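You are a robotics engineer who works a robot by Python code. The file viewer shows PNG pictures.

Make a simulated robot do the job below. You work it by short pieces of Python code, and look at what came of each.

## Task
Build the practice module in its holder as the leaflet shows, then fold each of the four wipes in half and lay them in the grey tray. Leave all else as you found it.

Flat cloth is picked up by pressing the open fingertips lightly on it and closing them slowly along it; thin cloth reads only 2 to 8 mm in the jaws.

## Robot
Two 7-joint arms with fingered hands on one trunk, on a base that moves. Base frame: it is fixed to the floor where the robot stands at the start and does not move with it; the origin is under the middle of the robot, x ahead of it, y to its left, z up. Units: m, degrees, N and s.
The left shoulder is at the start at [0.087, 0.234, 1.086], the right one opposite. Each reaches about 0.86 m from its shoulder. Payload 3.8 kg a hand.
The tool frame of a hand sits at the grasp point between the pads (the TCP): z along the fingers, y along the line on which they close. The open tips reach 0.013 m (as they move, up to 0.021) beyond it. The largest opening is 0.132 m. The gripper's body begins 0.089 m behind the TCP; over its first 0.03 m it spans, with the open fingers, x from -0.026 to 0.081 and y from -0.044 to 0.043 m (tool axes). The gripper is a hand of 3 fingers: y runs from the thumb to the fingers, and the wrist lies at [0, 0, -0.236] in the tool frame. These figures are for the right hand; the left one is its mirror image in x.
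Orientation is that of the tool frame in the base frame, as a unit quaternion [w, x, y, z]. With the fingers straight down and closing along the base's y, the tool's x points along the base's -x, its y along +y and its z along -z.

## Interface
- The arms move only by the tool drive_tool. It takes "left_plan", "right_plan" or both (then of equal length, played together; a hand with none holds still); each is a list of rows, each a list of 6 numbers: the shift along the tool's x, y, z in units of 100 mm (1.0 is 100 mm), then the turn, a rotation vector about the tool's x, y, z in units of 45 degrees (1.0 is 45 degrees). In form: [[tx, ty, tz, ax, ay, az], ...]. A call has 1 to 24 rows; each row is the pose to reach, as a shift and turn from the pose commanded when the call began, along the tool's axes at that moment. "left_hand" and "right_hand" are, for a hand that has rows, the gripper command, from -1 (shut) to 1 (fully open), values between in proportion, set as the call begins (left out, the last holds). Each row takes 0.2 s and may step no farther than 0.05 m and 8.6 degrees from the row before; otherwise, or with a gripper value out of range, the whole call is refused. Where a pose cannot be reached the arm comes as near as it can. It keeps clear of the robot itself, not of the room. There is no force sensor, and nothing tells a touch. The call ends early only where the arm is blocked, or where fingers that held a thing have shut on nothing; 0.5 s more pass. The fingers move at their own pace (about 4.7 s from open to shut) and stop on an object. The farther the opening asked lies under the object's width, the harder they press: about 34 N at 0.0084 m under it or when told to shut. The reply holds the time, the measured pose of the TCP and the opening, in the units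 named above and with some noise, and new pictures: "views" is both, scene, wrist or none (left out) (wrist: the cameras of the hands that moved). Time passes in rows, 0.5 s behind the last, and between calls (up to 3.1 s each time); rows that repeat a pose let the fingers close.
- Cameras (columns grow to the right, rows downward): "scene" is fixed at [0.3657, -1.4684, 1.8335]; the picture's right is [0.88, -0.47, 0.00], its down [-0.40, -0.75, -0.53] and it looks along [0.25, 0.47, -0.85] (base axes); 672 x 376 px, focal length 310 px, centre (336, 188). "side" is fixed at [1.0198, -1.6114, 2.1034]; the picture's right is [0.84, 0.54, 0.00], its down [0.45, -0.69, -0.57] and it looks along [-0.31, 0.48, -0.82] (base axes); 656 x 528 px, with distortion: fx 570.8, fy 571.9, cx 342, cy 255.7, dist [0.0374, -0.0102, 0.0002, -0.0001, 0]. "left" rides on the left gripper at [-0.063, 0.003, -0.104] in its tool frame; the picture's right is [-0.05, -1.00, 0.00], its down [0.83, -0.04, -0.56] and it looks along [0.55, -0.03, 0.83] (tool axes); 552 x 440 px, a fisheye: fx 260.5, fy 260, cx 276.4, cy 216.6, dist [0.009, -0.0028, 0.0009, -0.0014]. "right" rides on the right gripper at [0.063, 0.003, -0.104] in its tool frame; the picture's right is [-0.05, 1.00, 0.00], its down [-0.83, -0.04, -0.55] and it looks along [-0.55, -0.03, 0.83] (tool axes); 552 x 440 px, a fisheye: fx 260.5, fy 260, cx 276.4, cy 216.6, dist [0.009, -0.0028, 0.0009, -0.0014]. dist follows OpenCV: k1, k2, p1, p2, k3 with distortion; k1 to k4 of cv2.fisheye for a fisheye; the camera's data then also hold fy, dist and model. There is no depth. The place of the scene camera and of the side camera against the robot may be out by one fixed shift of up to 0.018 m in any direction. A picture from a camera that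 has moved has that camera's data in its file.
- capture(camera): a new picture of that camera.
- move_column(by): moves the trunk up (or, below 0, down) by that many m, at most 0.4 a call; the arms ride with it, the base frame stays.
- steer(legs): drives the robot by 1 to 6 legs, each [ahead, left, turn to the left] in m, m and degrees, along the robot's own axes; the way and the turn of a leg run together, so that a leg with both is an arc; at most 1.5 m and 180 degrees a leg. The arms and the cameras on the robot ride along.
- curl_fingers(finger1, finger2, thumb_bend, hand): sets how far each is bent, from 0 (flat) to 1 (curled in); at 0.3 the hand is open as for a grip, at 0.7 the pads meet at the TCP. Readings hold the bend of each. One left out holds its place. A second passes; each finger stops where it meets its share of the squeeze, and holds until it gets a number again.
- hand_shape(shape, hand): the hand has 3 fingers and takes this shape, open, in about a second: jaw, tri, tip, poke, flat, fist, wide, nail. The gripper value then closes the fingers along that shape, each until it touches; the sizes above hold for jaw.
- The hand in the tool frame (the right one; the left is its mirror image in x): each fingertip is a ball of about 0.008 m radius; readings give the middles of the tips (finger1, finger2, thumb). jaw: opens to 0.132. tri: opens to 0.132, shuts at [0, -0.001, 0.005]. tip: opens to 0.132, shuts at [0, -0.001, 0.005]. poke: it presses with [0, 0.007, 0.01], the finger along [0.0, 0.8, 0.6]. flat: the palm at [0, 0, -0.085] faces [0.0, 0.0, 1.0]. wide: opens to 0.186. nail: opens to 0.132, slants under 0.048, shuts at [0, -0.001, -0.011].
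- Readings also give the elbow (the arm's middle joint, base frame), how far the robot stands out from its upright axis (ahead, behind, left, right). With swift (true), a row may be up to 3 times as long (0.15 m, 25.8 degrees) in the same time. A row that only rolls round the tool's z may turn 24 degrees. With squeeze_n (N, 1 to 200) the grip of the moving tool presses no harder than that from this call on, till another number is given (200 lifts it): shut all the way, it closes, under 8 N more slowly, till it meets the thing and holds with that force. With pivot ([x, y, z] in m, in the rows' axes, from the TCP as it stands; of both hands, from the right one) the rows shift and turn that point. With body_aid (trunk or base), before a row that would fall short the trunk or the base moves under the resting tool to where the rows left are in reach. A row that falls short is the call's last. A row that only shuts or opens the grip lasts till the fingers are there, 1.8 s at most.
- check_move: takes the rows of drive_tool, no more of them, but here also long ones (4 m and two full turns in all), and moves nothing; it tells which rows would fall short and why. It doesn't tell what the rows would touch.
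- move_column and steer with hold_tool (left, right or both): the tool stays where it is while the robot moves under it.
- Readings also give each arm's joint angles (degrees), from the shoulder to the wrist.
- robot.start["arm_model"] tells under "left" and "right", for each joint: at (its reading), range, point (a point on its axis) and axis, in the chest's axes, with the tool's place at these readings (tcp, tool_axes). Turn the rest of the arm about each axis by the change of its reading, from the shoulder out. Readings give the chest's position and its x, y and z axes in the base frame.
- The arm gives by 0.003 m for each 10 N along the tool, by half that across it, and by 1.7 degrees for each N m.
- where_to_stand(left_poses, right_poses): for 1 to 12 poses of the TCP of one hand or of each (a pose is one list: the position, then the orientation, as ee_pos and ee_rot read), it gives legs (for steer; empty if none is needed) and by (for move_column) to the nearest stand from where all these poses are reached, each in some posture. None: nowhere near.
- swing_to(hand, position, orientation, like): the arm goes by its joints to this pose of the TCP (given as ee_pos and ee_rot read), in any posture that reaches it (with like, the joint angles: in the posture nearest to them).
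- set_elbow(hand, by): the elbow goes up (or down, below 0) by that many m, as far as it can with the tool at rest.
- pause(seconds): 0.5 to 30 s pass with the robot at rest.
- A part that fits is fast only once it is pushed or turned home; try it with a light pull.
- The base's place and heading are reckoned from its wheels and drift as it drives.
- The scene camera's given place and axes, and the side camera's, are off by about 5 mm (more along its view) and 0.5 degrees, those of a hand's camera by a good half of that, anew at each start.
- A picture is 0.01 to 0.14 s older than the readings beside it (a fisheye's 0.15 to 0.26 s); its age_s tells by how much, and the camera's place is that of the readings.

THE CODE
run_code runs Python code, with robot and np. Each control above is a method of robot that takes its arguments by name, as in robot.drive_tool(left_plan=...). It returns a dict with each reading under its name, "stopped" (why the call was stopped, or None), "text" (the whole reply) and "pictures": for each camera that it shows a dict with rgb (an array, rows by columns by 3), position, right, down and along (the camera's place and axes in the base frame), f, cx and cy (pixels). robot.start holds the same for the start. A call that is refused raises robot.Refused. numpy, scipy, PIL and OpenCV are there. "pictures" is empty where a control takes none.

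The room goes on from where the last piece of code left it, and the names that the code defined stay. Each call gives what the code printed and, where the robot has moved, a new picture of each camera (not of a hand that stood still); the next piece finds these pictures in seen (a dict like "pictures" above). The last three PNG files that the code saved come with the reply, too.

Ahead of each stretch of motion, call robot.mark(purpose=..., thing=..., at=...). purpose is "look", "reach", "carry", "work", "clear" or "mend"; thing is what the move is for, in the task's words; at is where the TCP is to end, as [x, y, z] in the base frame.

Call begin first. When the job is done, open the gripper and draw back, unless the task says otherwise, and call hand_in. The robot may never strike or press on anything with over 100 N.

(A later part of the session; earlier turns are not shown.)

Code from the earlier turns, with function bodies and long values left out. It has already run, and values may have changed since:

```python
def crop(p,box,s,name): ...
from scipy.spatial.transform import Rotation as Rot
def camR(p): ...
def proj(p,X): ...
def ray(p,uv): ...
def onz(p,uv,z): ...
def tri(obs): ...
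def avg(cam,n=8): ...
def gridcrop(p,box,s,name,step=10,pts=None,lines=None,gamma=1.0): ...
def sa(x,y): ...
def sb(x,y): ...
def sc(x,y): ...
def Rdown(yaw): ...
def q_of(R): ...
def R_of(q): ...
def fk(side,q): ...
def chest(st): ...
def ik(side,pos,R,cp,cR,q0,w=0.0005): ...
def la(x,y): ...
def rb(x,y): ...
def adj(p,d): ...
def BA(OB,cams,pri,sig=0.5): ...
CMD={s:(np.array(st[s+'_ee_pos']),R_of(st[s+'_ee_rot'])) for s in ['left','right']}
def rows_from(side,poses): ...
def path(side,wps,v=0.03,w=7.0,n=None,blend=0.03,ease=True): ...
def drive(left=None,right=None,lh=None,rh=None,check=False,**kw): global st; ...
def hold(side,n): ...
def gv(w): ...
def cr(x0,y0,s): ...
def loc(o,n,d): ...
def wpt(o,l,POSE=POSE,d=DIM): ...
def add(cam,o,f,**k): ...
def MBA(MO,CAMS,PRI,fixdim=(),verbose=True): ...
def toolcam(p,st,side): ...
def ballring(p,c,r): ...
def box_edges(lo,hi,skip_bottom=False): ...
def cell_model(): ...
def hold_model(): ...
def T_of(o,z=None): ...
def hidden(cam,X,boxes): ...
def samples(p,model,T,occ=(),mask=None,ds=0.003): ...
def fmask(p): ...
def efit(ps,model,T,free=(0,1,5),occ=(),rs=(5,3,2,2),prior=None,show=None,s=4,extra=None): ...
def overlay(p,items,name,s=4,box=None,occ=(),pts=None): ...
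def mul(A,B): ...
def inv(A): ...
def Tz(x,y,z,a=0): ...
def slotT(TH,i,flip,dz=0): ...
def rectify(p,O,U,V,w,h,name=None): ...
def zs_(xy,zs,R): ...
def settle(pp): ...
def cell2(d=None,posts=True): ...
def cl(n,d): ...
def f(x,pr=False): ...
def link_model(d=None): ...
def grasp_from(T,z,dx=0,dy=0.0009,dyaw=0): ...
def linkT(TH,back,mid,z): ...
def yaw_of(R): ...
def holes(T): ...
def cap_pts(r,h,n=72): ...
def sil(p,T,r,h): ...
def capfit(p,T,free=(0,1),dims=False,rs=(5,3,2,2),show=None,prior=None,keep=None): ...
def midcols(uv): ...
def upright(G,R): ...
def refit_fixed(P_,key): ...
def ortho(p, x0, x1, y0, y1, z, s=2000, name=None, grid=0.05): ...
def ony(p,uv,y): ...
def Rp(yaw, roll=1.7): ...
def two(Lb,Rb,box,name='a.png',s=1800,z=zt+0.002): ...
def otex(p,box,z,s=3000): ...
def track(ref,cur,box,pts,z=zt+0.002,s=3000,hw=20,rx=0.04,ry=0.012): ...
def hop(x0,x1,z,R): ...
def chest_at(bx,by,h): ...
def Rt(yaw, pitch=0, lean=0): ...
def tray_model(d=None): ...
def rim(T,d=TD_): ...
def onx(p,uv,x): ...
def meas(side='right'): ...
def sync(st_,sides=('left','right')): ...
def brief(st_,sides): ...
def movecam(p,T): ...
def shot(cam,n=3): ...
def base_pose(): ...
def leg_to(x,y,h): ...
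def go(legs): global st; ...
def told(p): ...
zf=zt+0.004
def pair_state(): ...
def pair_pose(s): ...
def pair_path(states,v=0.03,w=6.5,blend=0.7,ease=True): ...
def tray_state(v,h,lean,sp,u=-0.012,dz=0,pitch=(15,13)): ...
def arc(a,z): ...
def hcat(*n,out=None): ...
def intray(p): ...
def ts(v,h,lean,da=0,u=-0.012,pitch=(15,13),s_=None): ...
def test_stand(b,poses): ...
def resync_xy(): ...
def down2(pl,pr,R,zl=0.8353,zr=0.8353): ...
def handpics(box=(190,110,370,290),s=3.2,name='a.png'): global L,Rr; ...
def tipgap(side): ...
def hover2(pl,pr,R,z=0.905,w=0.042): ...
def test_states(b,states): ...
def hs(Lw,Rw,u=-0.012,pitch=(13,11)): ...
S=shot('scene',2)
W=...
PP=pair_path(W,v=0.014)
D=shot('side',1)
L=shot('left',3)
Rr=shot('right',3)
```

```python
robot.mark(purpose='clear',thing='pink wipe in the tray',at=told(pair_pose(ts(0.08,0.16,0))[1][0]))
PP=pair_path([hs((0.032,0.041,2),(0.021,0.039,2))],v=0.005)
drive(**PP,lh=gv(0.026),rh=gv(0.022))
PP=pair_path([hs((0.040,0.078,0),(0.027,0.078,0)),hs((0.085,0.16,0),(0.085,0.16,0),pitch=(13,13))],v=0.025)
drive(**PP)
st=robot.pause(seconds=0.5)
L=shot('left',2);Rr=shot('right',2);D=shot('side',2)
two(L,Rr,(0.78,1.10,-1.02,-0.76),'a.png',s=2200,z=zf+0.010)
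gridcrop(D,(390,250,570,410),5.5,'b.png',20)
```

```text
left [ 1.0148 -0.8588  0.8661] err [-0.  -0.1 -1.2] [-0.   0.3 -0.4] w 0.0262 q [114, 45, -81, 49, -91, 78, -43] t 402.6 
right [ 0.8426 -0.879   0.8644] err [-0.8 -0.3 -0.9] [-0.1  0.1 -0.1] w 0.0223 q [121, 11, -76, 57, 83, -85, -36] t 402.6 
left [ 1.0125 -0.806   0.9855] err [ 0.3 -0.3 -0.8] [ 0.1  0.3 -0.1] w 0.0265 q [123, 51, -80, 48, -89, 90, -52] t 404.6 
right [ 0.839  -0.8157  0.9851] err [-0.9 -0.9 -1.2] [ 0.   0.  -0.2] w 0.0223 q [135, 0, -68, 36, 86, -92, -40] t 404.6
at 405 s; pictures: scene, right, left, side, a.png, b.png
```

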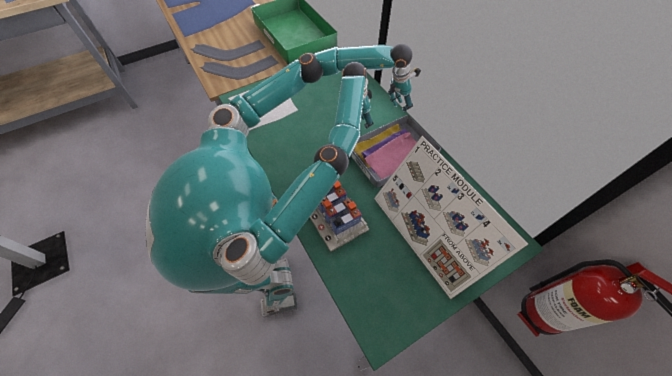

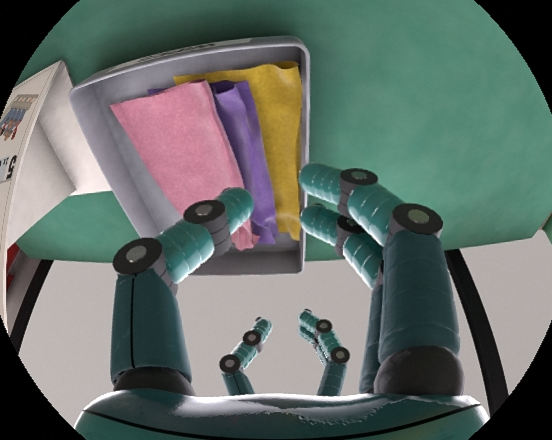

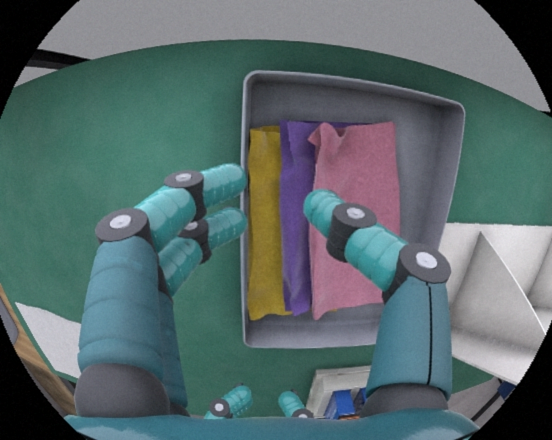

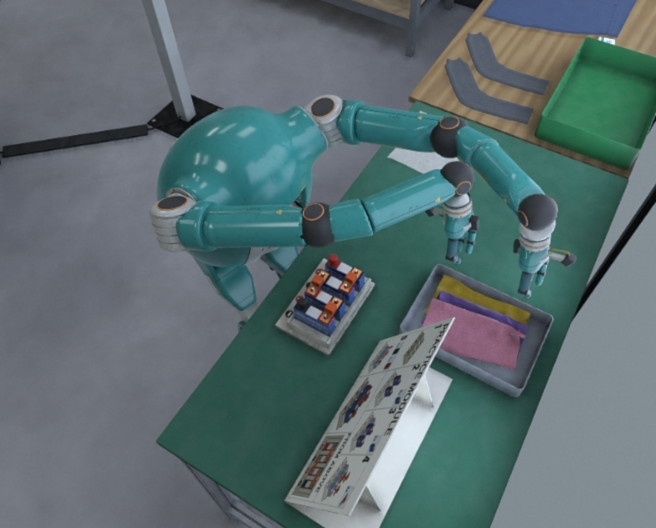

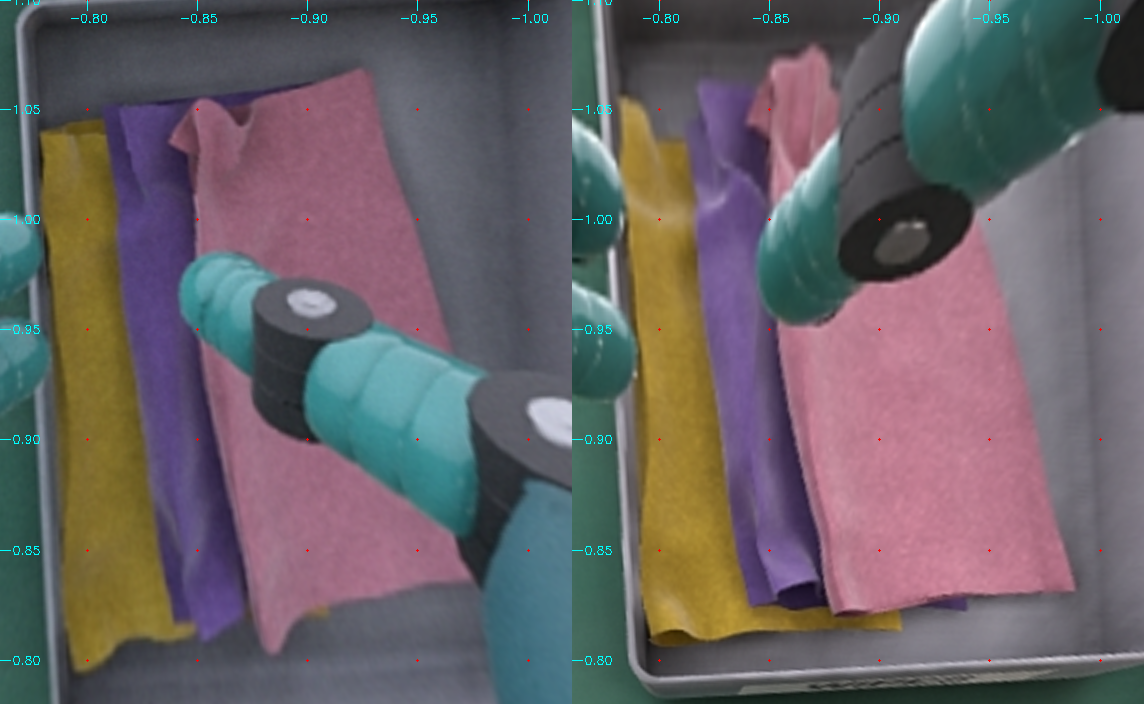

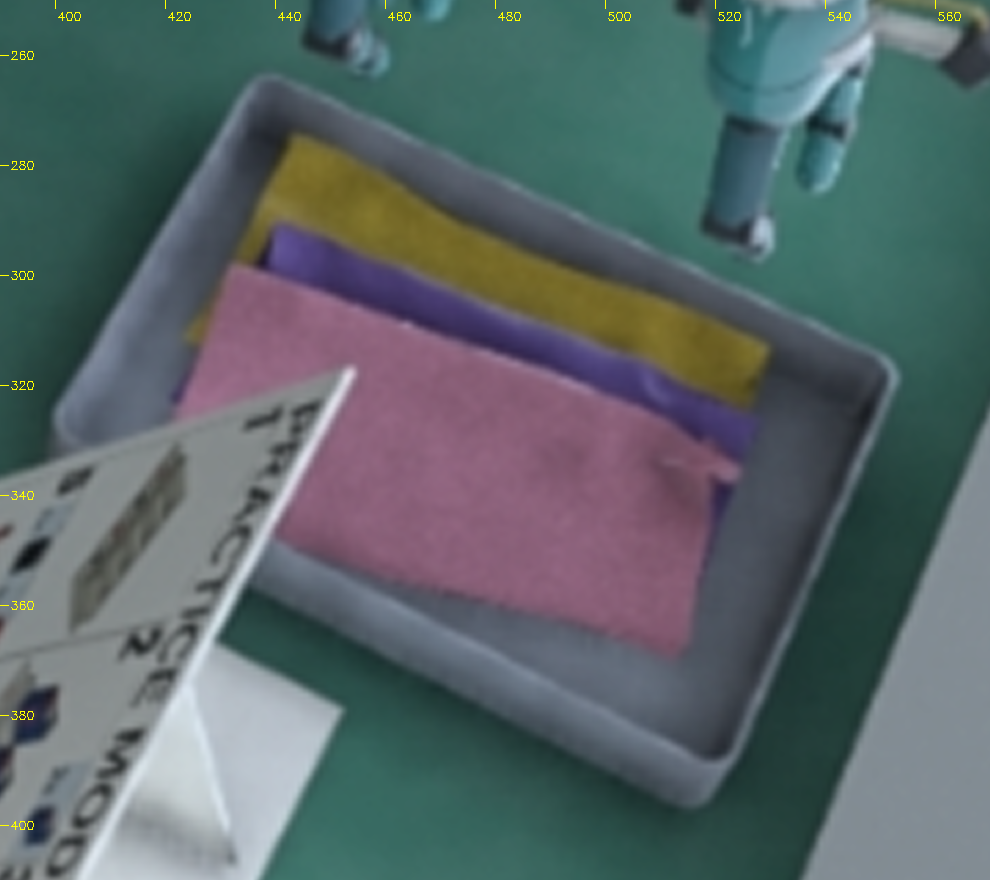

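```python
Pp=[('left',[0.670,-0.366,0.835],Rp(3.3,0.8)),('right',[0.486,-0.376,0.835],Rp(3.3,1.0))]
for b in [(0.17,-0.56,-11.2),(0.15,-0.56,-11.2),(0.15,-0.60,-11.2),(0.19,-0.60,-11.2)]: test_stand(b,Pp)
def check_from(b,wl,wr):
    Bt=Tz(b[0],b[1],0,b[2]);M=mul(base_pose(),inv(Bt))
    f=lambda w:[mul(M,(np.array(p,float),R)) for p,R in w]
    n=22
    drive(left=path('left',f(wl),n=n),right=path('right',f(wr),n=n),check=True)
check_from((0.16,-0.57,-11.2),[([0.67,-0.366,0.905],Pp[0][2]),Pp[0][1:]],[([0.486,-0.376,0.905],Pp[1][2]),Pp[1][1:]])
```

```text
(0.17, -0.56, -11.2) l e0.0 a0.0 q[108, 87, -86, 118, -85, 77, -21] | r e0.0 a0.0 q[130, -2, -82, 82, 98, -79, 6]
(0.15, -0.56, -11.2) l e0.0 a0.0 q[109, 86, -86, 114, -84, 77, -24] | r e0.0 a0.0 q[130, -2, -83, 78, 98, -79, 2]
(0.15, -0.6, -11.2) l e0.0 a0.0 q[106, 91, -85, 114, -84, 77, -30] | r e0.0 a0.0 q[132, -10, -82, 66, 100, -80, -2]
(0.19, -0.6, -11.2) l e0.0 a0.0 q[104, 96, -83, 123, -85, 76, -25] | r e0.0 a0.0 q[133, -10, -82, 74, 100, -79, 6]
every row is in reach
left fingertips at the last pose, as now bent (base frame): [[0.787, -0.69, 0.831], [0.763, -0.691, 0.831], [0.778, -0.733, 0.831]]
right fingertips at the last pose, as now bent (base frame): [[0.579, -0.705, 0.829], [0.603, -0.703, 0.829], [0.593, -0.743, 0.83]]
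at 405 s; pictures: scene, side
```

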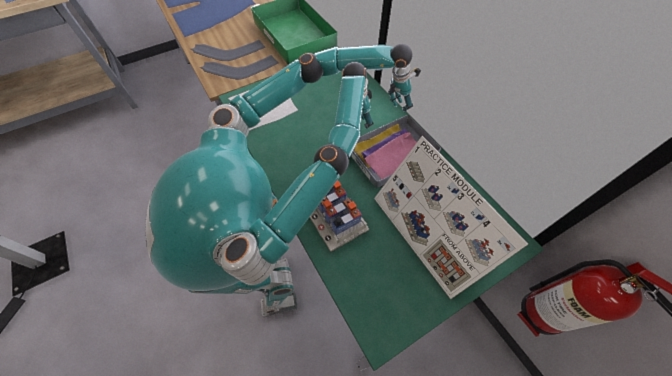

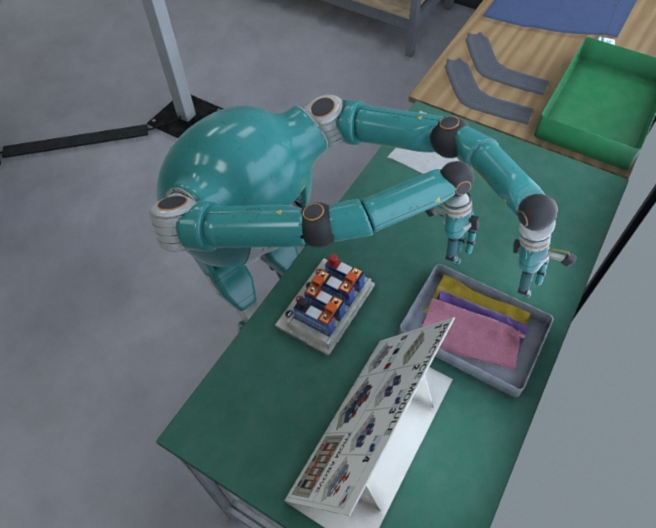

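```python
robot.mark(purpose='reach',thing='white wipe',at=told([0.486,-0.376,0.835]))
go([leg_to(0.16,-0.575,-11.2)])
resync_xy()
Rh=Rp(3.3,0.9)
hover2([0.670,-0.364],[0.487,-0.374],Rh,w=0.024)
st=robot.pause(seconds=0.5);print(base_pose()[0],base_pose()[1].as_euler('ZYX',degrees=True));resync_xy()
L=shot('left',2);Rr=shot('right',2)
two(L,Rr,(0.41,0.74,-0.54,-0.21),'a.png',s=1800)
```

```text
base [ 0.1563 -0.5681  0.    ] -11.5 stopped None
left [ 0.9078 -0.4553  0.9855] err [ 2.1  4.  -0.8] [0.1 0.2 0.2] w 0.0265 q [123, 51, -80, 48, -89, 90, -52] t 408.3 
right [ 0.7344 -0.4646  0.9852] err [ 1.1  2.5 -1.1] [ 0.1  0.  -0.1] w 0.0223 q [135, 0, -68, 36, 86, -92, -40] t 408.3 
xy resync [1.6 3.2 0. ]
left [ 0.6699 -0.365   0.905 ] err [-0.1 -1.   0. ] [-0.1  0.1  0.1] w 0.0252 q [112, 90, -79, 114, -78, 87, -25] t 411.3 
right [ 0.4865 -0.3754  0.9035] err [-0.5 -1.4 -1.5] [ 0.1 -0.1 -0.2] w 0.0237 q [128, -4, -67, 77, 92, -95, 3] t 411.3 
[ 0.1564 -0.5685  0.    ] [-11.5   0.    0. ]
xy resync [ 0.  -1.2  0. ]
at 412 s; pictures: scene, right, left, side, a.png
```

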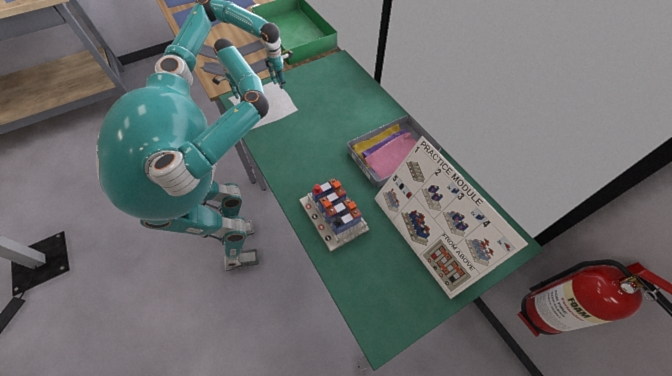

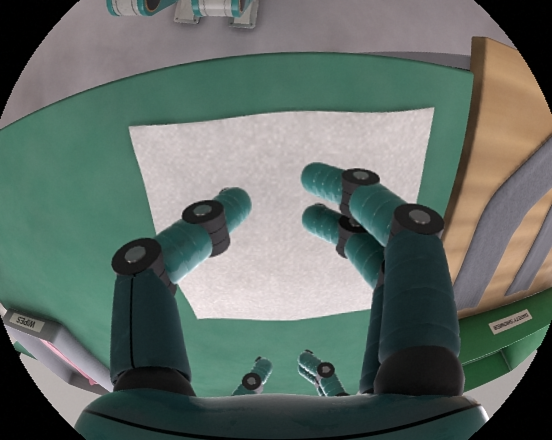

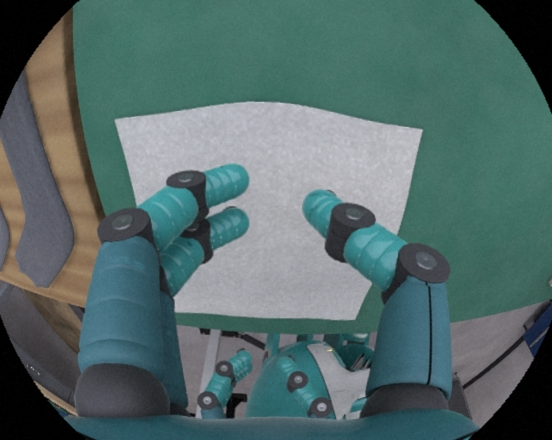

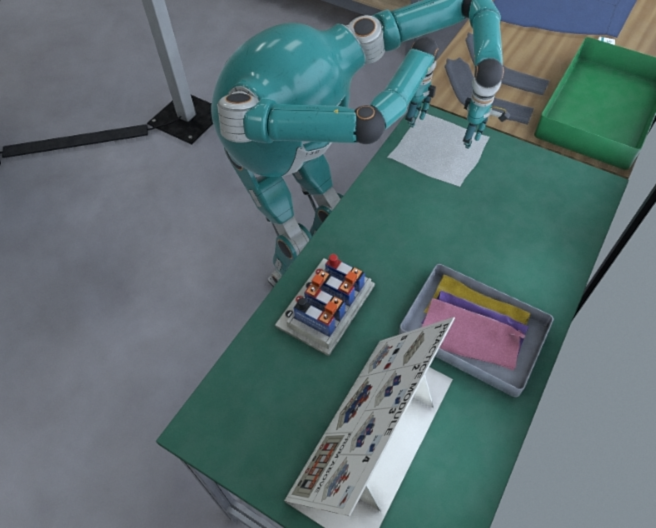

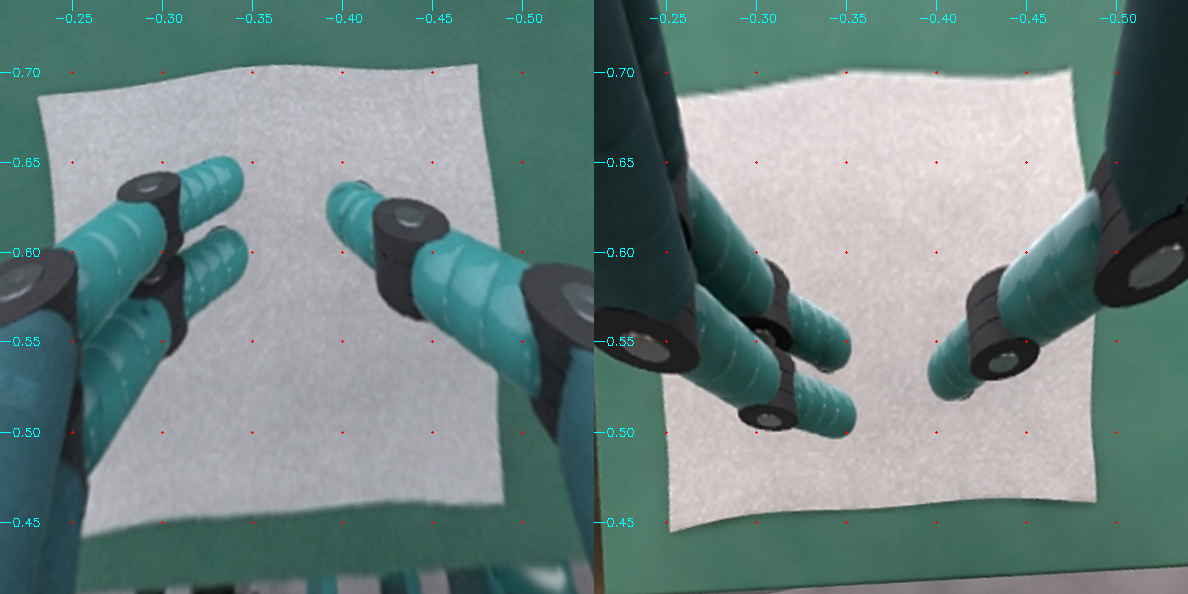

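```python
pl=np.array([0.674,-0.353]);pr=np.array([0.488,-0.366]);Rh=Rp(4.0,0.9)
_=down2(pl,pr,Rh,0.8353,0.8355)
el=meas('left')[0][2]-CMD['left'][0][2];er=meas('right')[0][2]-CMD['right'][0][2];print(el,er)
```

```text
left [ 0.6737 -0.3521  0.8362] err [-0.3  0.9  0.9] [ 0.1  0.2 -0.1] w 0.0254 q [104, 89, -82, 114, -84, 78, -26] t 413.6 
right [ 0.4881 -0.3659  0.8367] err [0.1 0.1 1.2] [ 0.1 -0.1  0. ] w 0.0244 q [122, -7, -73, 74, 87, -90, 1] t 413.6 
0.0009000000000000119 0.0011999999999999789
at 414 s; pictures: scene, right, left, side
```

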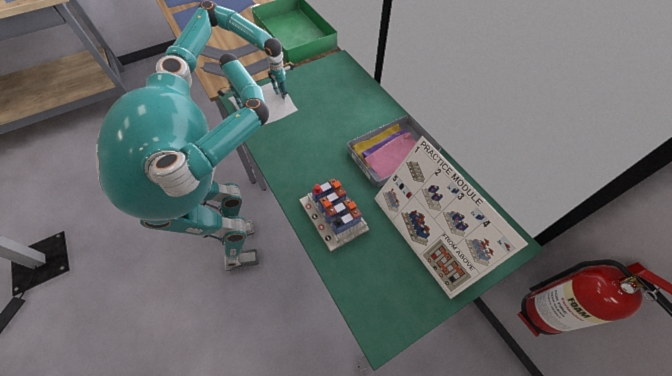

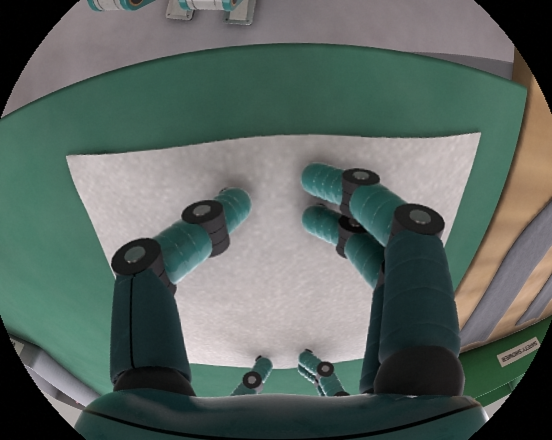

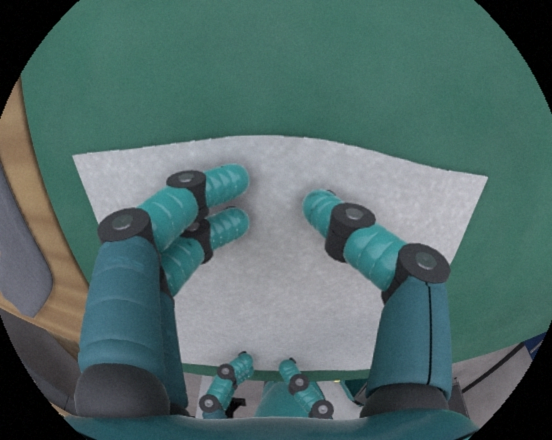

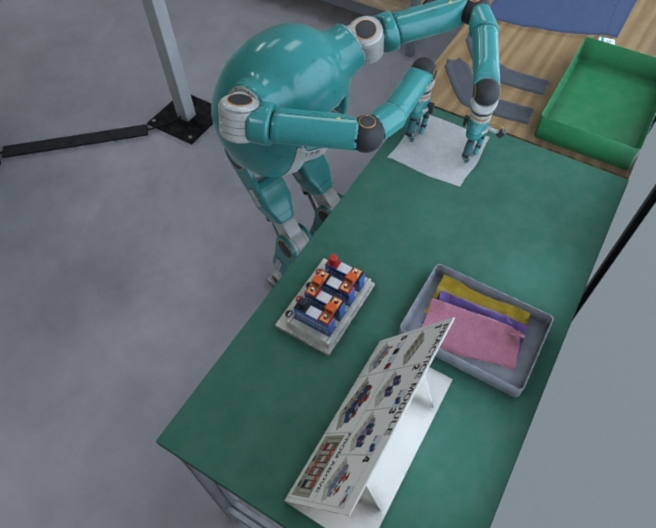

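```python
robot.mark(purpose='work',thing='white wipe: pinch up a ridge along the midline',at=told([*pr,0.835]))
drive(left=zs_(pl,[0.8348]*4,Rh),right=zs_(pr,[0.8353]*4,Rh),lh=gv(0.006),rh=gv(0.006),squeeze_n=8)
handpics((170,110,390,370),2.7)
print(tipgap('left'),tipgap('right'))
two(L,Rr,(0.41,0.74,-0.54,-0.21),'b.png',s=1800)
```

```text
left [ 0.6742 -0.3522  0.8354] err [0.2 0.8 0.6] [ 0.1  0.2 -0.1] w 0.0042 q [104, 89, -82, 114, -84, 78, -26] t 415.7 
right [ 0.4879 -0.365   0.8349] err [-0.1  1.  -0.4] [ 0.2 -0.   0. ] w 0.0095 q [121, -8, -73, 74, 87, -89, 1] t 415.7 
(array([18.6, 16.9]), array([13.7, 12. ])) (array([20.7, 19. ]), array([17. , 13.9]))
at 416 s; pictures: scene, right, left, side, a.png, b.png
```

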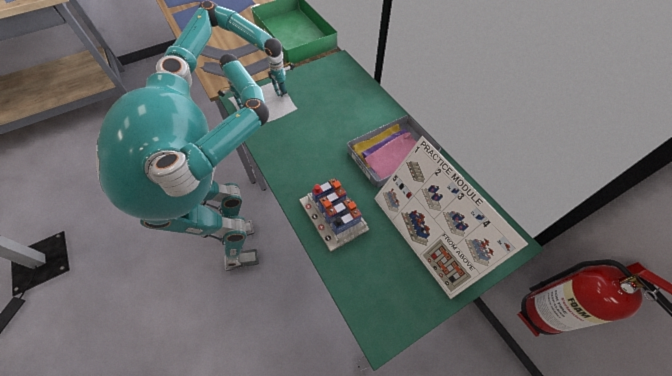

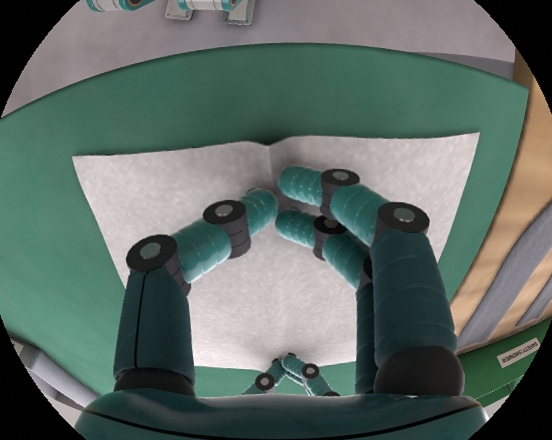

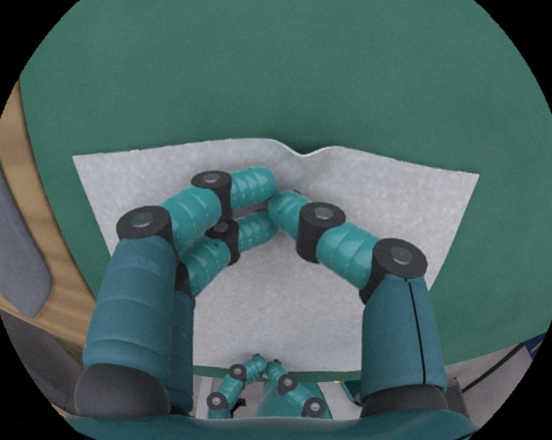

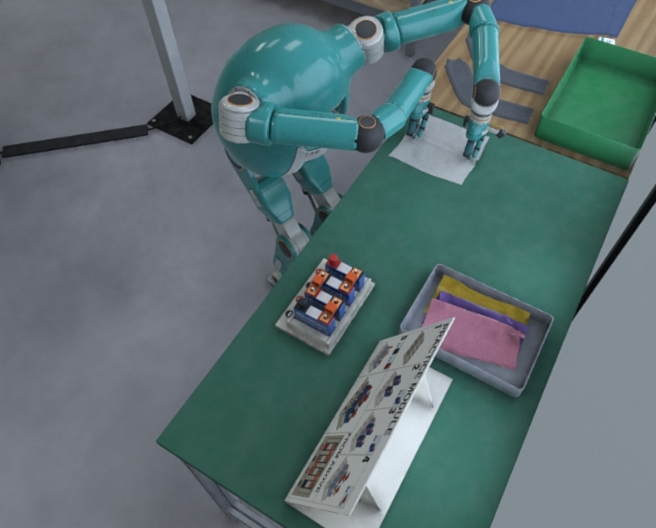

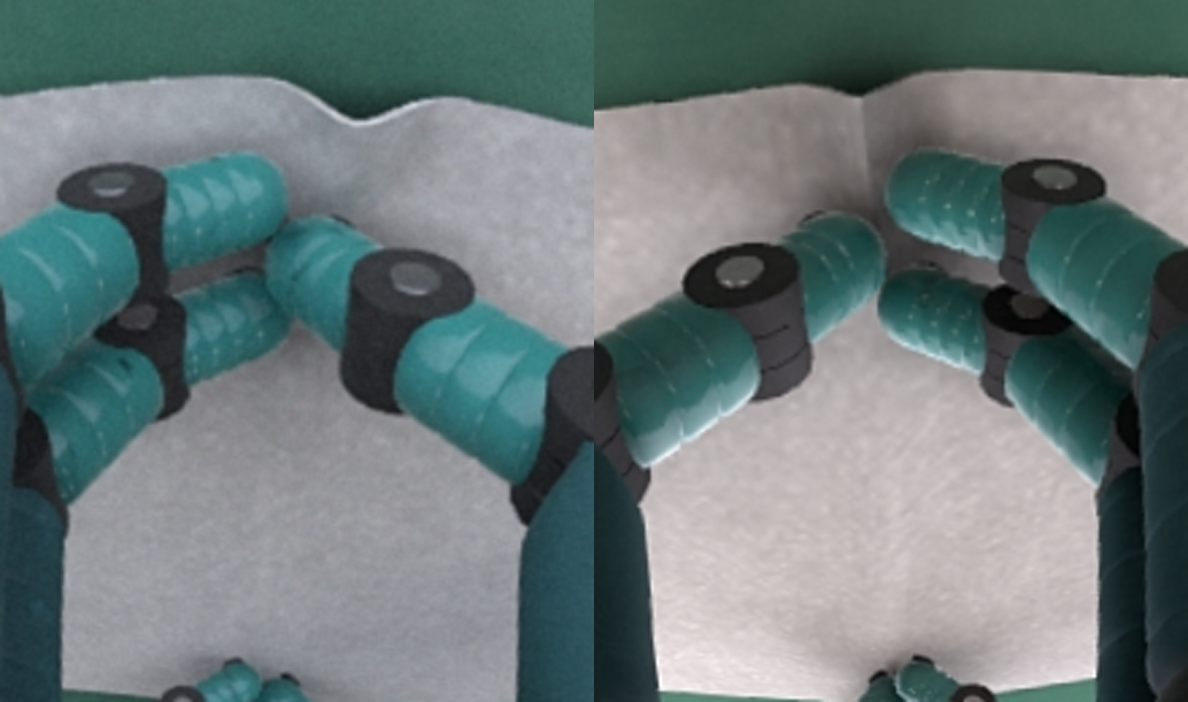

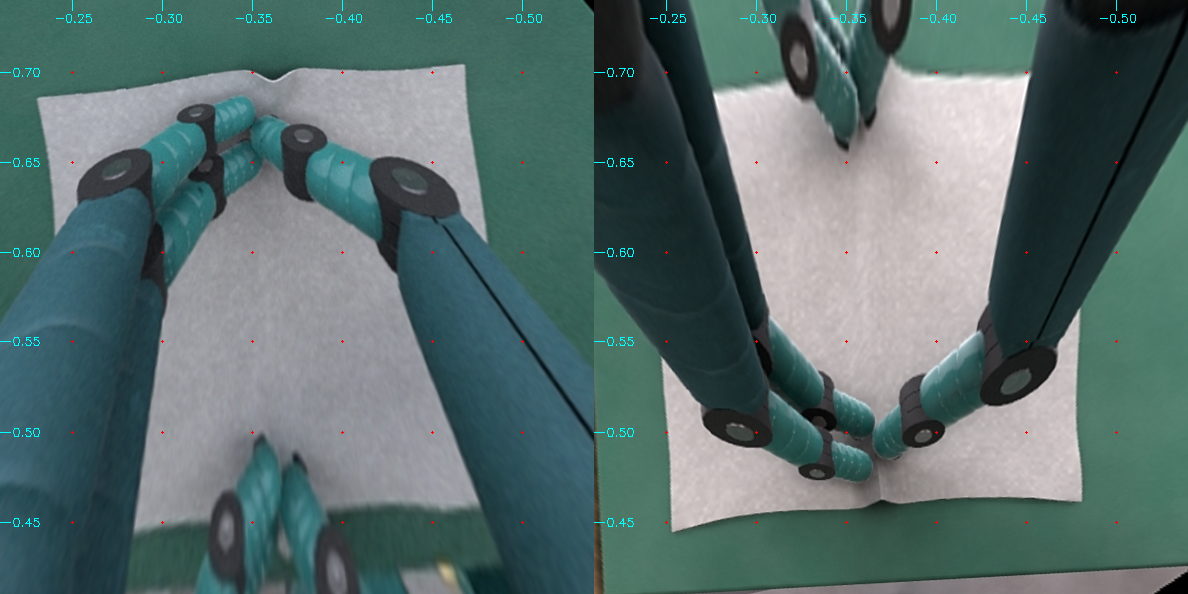

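```python
Rl1=Rp(4.0,0.6);Rr1=Rp(4.0,0.75)
pl2=np.array([0.674,-0.352]);pr2=np.array([0.488,-0.364])
def restep(p0,p1,R0,R1,z):
    return [(np.r_[p0,0.841],R0),(np.r_[p0,0.846],R0),(np.r_[(p0+p1)/2,0.848],R1),(np.r_[p1,0.848],R1),(np.r_[p1,0.846],R1)]+zs_(p1,[0.841,0.8365,z],R1)
drive(left=restep(pl,pl2,Rh,Rl1,0.8345),right=restep(pr,pr2,Rh,Rr1,0.8348),lh=gv(0.036),rh=gv(0.036))
drive(left=zs_(pl2,[0.8343,0.8341,0.8339,0.8338],Rl1),right=zs_(pr2,[0.8346,0.8344,0.8342,0.8341],Rr1),lh=gv(0.014),rh=gv(0.014))
handpics((170,110,390,370),2.7)
print(tipgap('left'),tipgap('right'))
two(L,Rr,(0.41,0.74,-0.54,-0.21),'b.png',s=1800)
```

```text
left [ 0.6744 -0.3517  0.8364] err [0.4 0.3 1.9] [ 0.4  0.1 -0.1] w 0.0357 q [103, 89, -81, 114, -85, 78, -26] t 417.6 
right [ 0.4879 -0.364   0.8365] err [-0.1  0.   1.7] [ 0.2 -0.1  0. ] w 0.0359 q [122, -8, -74, 73, 87, -89, 1] t 417.6 
left [ 0.6742 -0.3511  0.8348] err [0.2 0.9 1. ] [ 0.4  0.2 -0.1] w 0.0139 q [103, 89, -81, 114, -85, 78, -26] t 419.1 
right [ 0.4875 -0.3625  0.8348] err [-0.5  1.5  0.7] [ 0.5 -0.   0. ] w 0.0183 q [122, -8, -74, 73, 87, -89, 1] t 419.1 
(array([25.7, 23.5]), array([22.5, 20.5])) (array([30.6, 27.7]), array([28.6, 24.5]))
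at 419 s; pictures: scene, right, left, side, a.png, b.png
```

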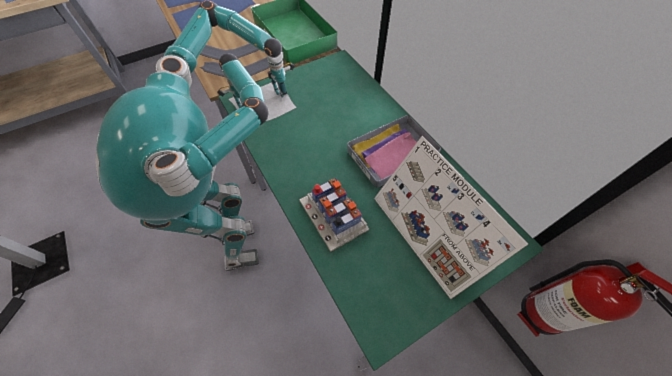

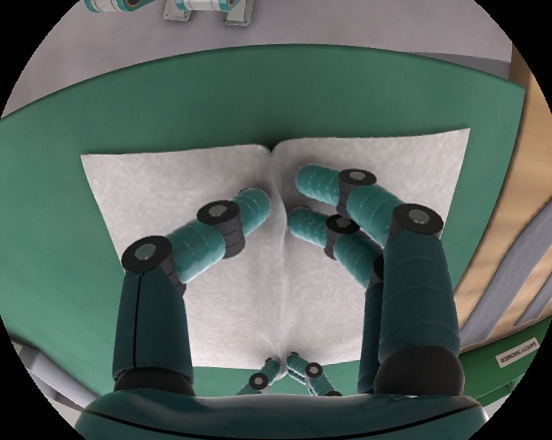

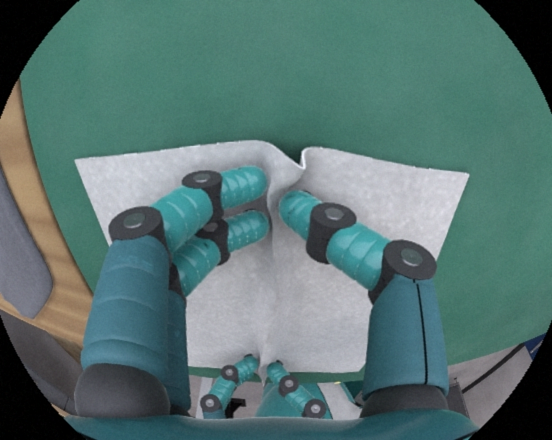

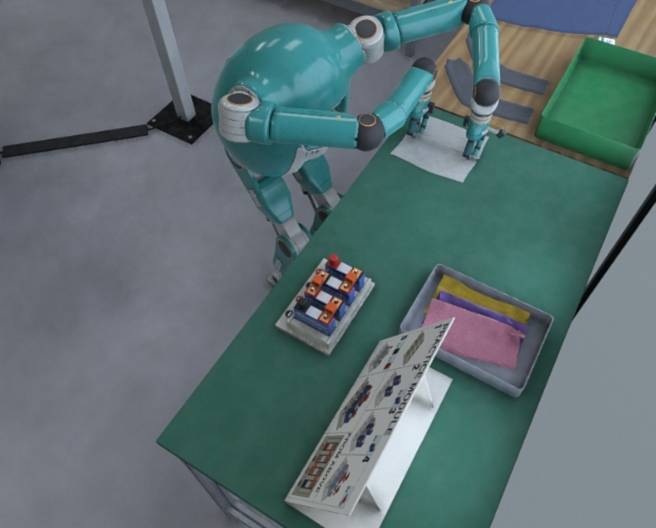

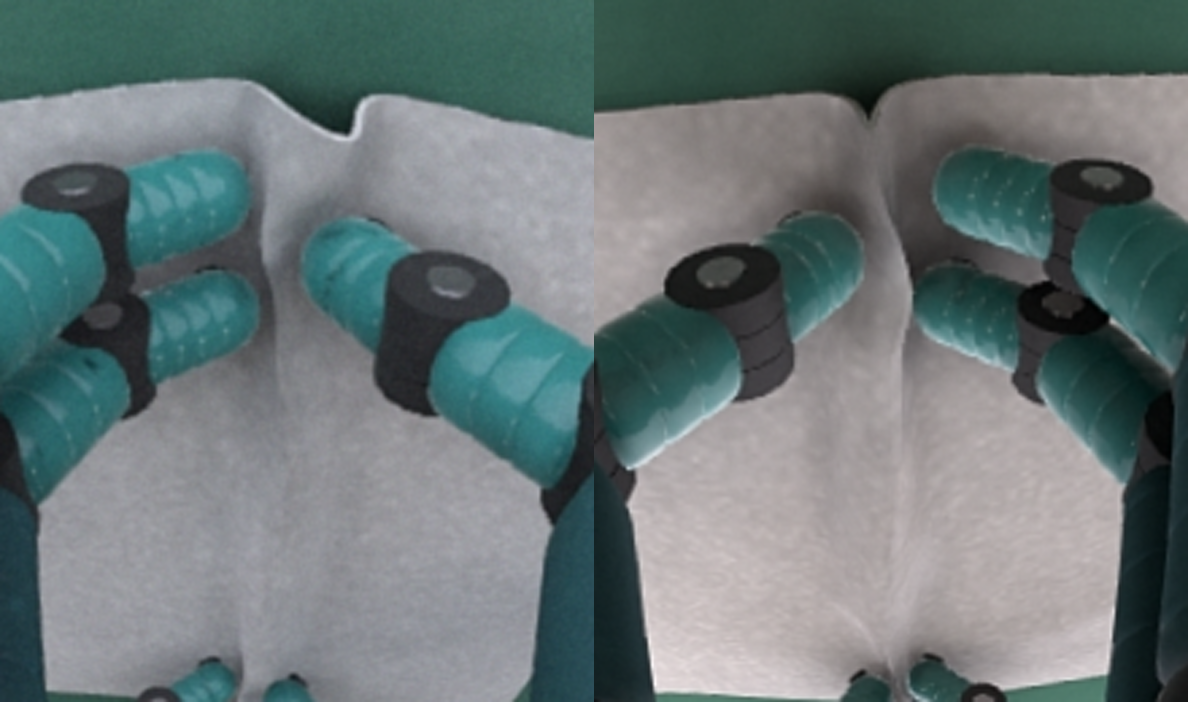

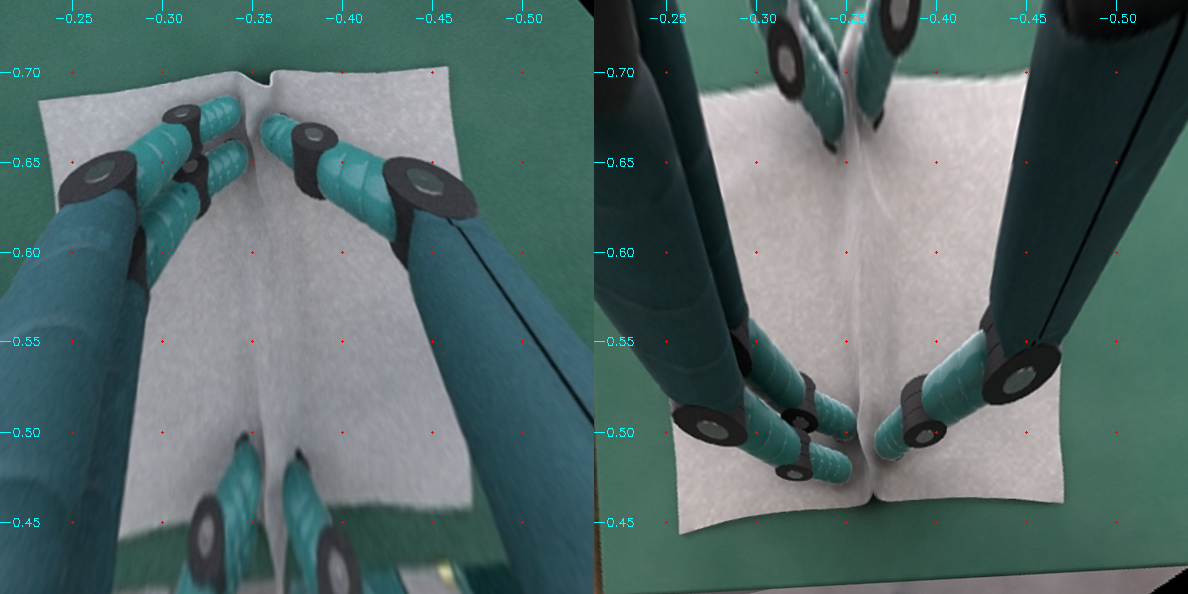

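```python
ey=Rot.from_euler('z',4,degrees=True).apply([0,1,0])[:2]
drive(left=[(np.r_[pl2+ey*d,0.8338],Rl1) for d in (0.003,0.007,0.010)],right=[(np.r_[pr2+ey*d,0.8340],Rr1) for d in (0.003,0.006,0.009)])
handpics((170,110,390,370),2.7,'c.png')
ds=[0.002,0.004,0.005,0.005,0.005]
drive(left=[(np.r_[pl2+ey*(0.010+d),0.834],Rl1) for d in ds],right=[(np.r_[pr2+ey*(0.009+d),0.8342],Rr1) for d in ds],lh=-1,rh=-1,squeeze_n=8)
handpics((170,110,390,370),2.7)
print(tipgap('left'),tipgap('right'))
two(L,Rr,(0.41,0.74,-0.54,-0.21),'b.png',s=1800)
```

```text
left [ 0.6733 -0.3433  0.8357] err [-0.  -1.3  1.9] [ 0.2  0.1 -0.1] w 0.0088 q [103, 90, -81, 114, -84, 78, -27] t 420.8 
right [ 0.4872 -0.357   0.8361] err [-0.2 -2.   2.1] [-0.1 -0.  -0.1] w 0.0113 q [122, -10, -73, 71, 88, -89, 0] t 420.8 
left [ 0.6732 -0.3367  0.835 ] err [0.2 0.3 1. ] [ 0.4  0.2 -0.1] w 0.0067 q [102, 91, -81, 114, -84, 78, -28] t 421.8 
right [ 0.4877 -0.351   0.8347] err [ 0.7 -1.   0.5] [ 0.1 -0.1  0. ] w 0.0082 q [123, -10, -73, 69, 87, -89, 0] t 421.8 
(array([19.6, 18.6]), array([15.6, 13.9])) (array([21.1, 21.3]), array([17.4, 17.5]))
at 422 s; pictures: scene, right, left, side, c.png, a.png, b.png
```

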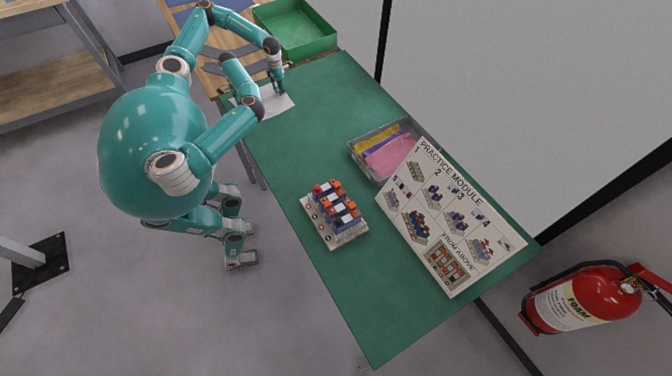

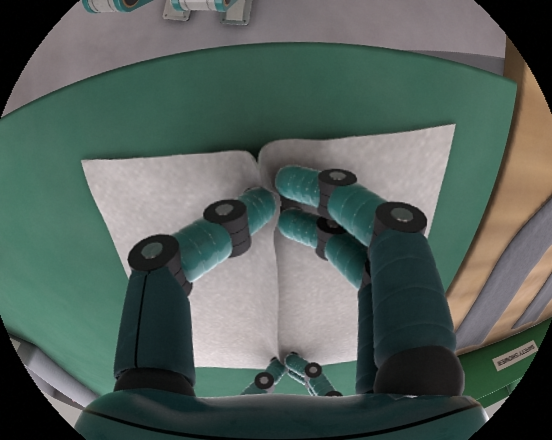

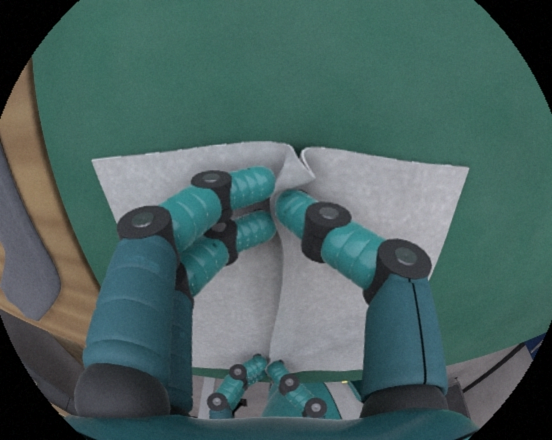

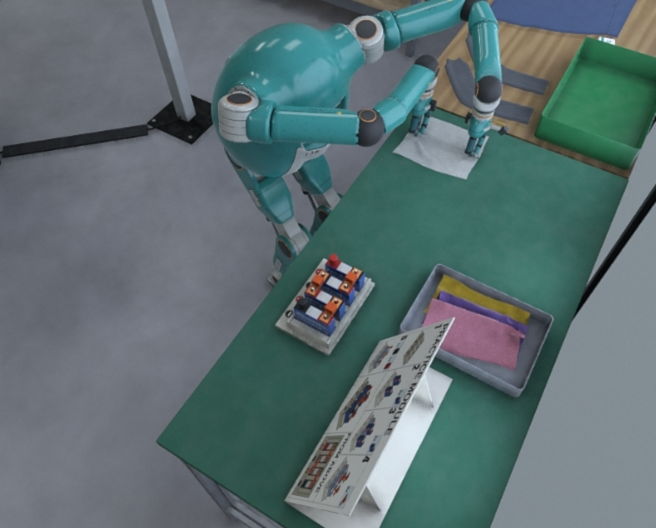

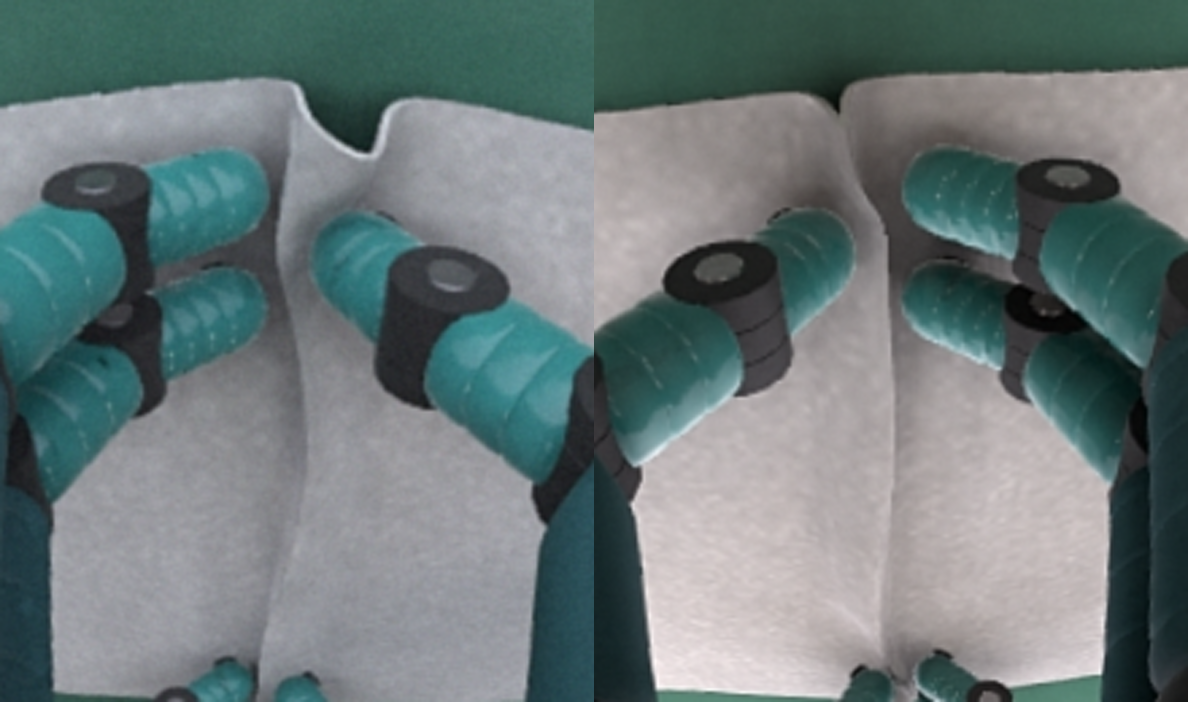

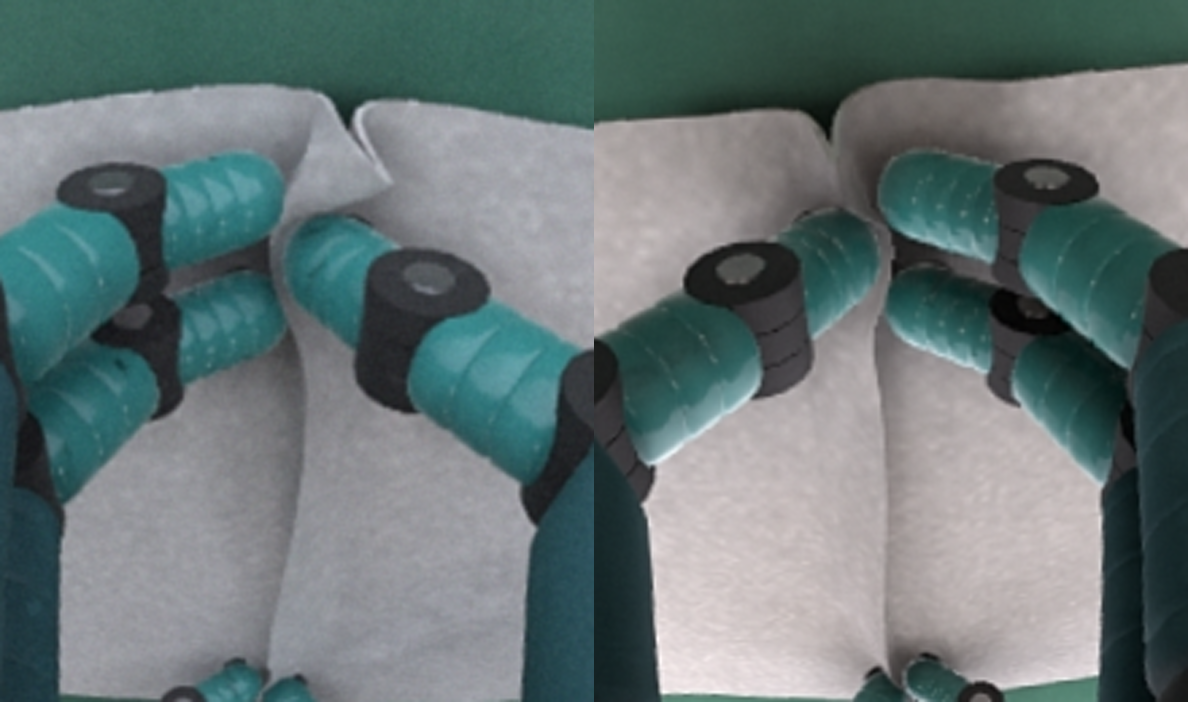

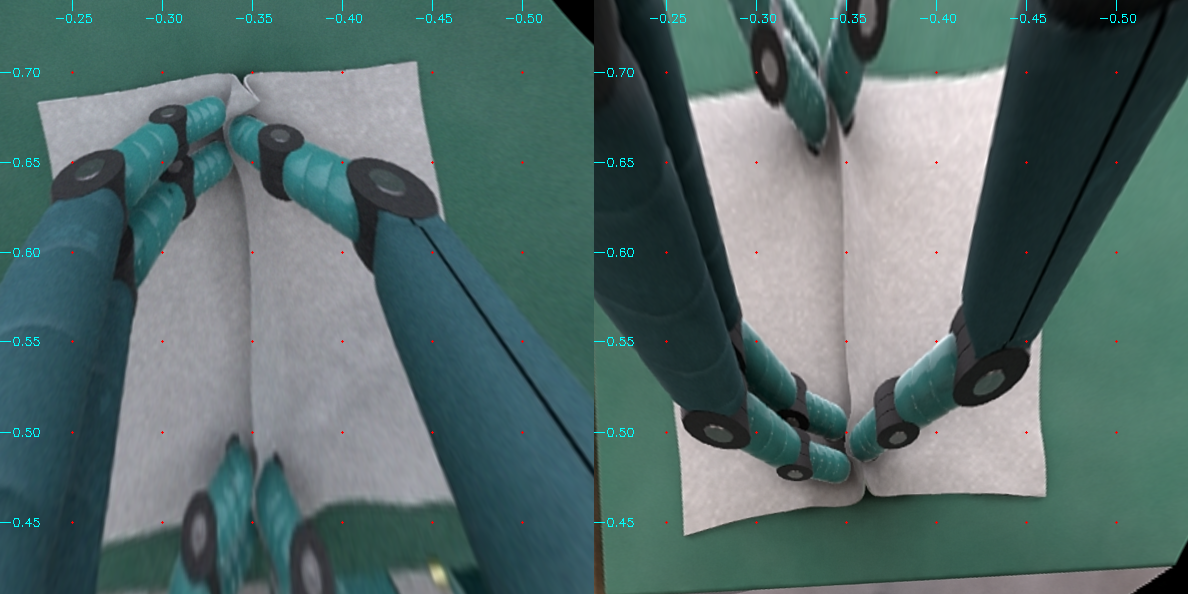

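```python
robot.mark(purpose='work',thing='white wipe: lift by the midline so it folds in half',at=told([0.56,-0.42,1.025]))
s0=pair_state();s1=s0.copy();s1[2]+=0.04;s1[4]-=0.003;s1[5]=0
drive(**pair_path([s1],v=0.010))
st=robot.pause(seconds=0.5)
handpics((170,110,390,370),2.7)
print(tipgap('left'),tipgap('right'),st['left_bend'],st['right_bend'])
```

```text
left [ 0.6716 -0.3366  0.8745] err [0.1 0.5 0.4] [ 0.3  0.2 -0.1] w 0.0065 q [106, 93, -78, 115, -81, 83, -29] t 423.4 
right [ 0.489  -0.3498  0.873 ] err [ 0.5  0.1 -1.1] [ 0.2 -0.1  0. ] w 0.0044 q [126, -10, -69, 69, 89, -92, -1] t 423.4 
(array([19. , 17.9]), array([14.8, 13.1])) (array([18. , 18.6]), array([13.9, 13.1])) [0.7, 0.71, 0.68] [0.71, 0.71, 0.71]
at 424 s; pictures: scene, right, left, side, a.png
```

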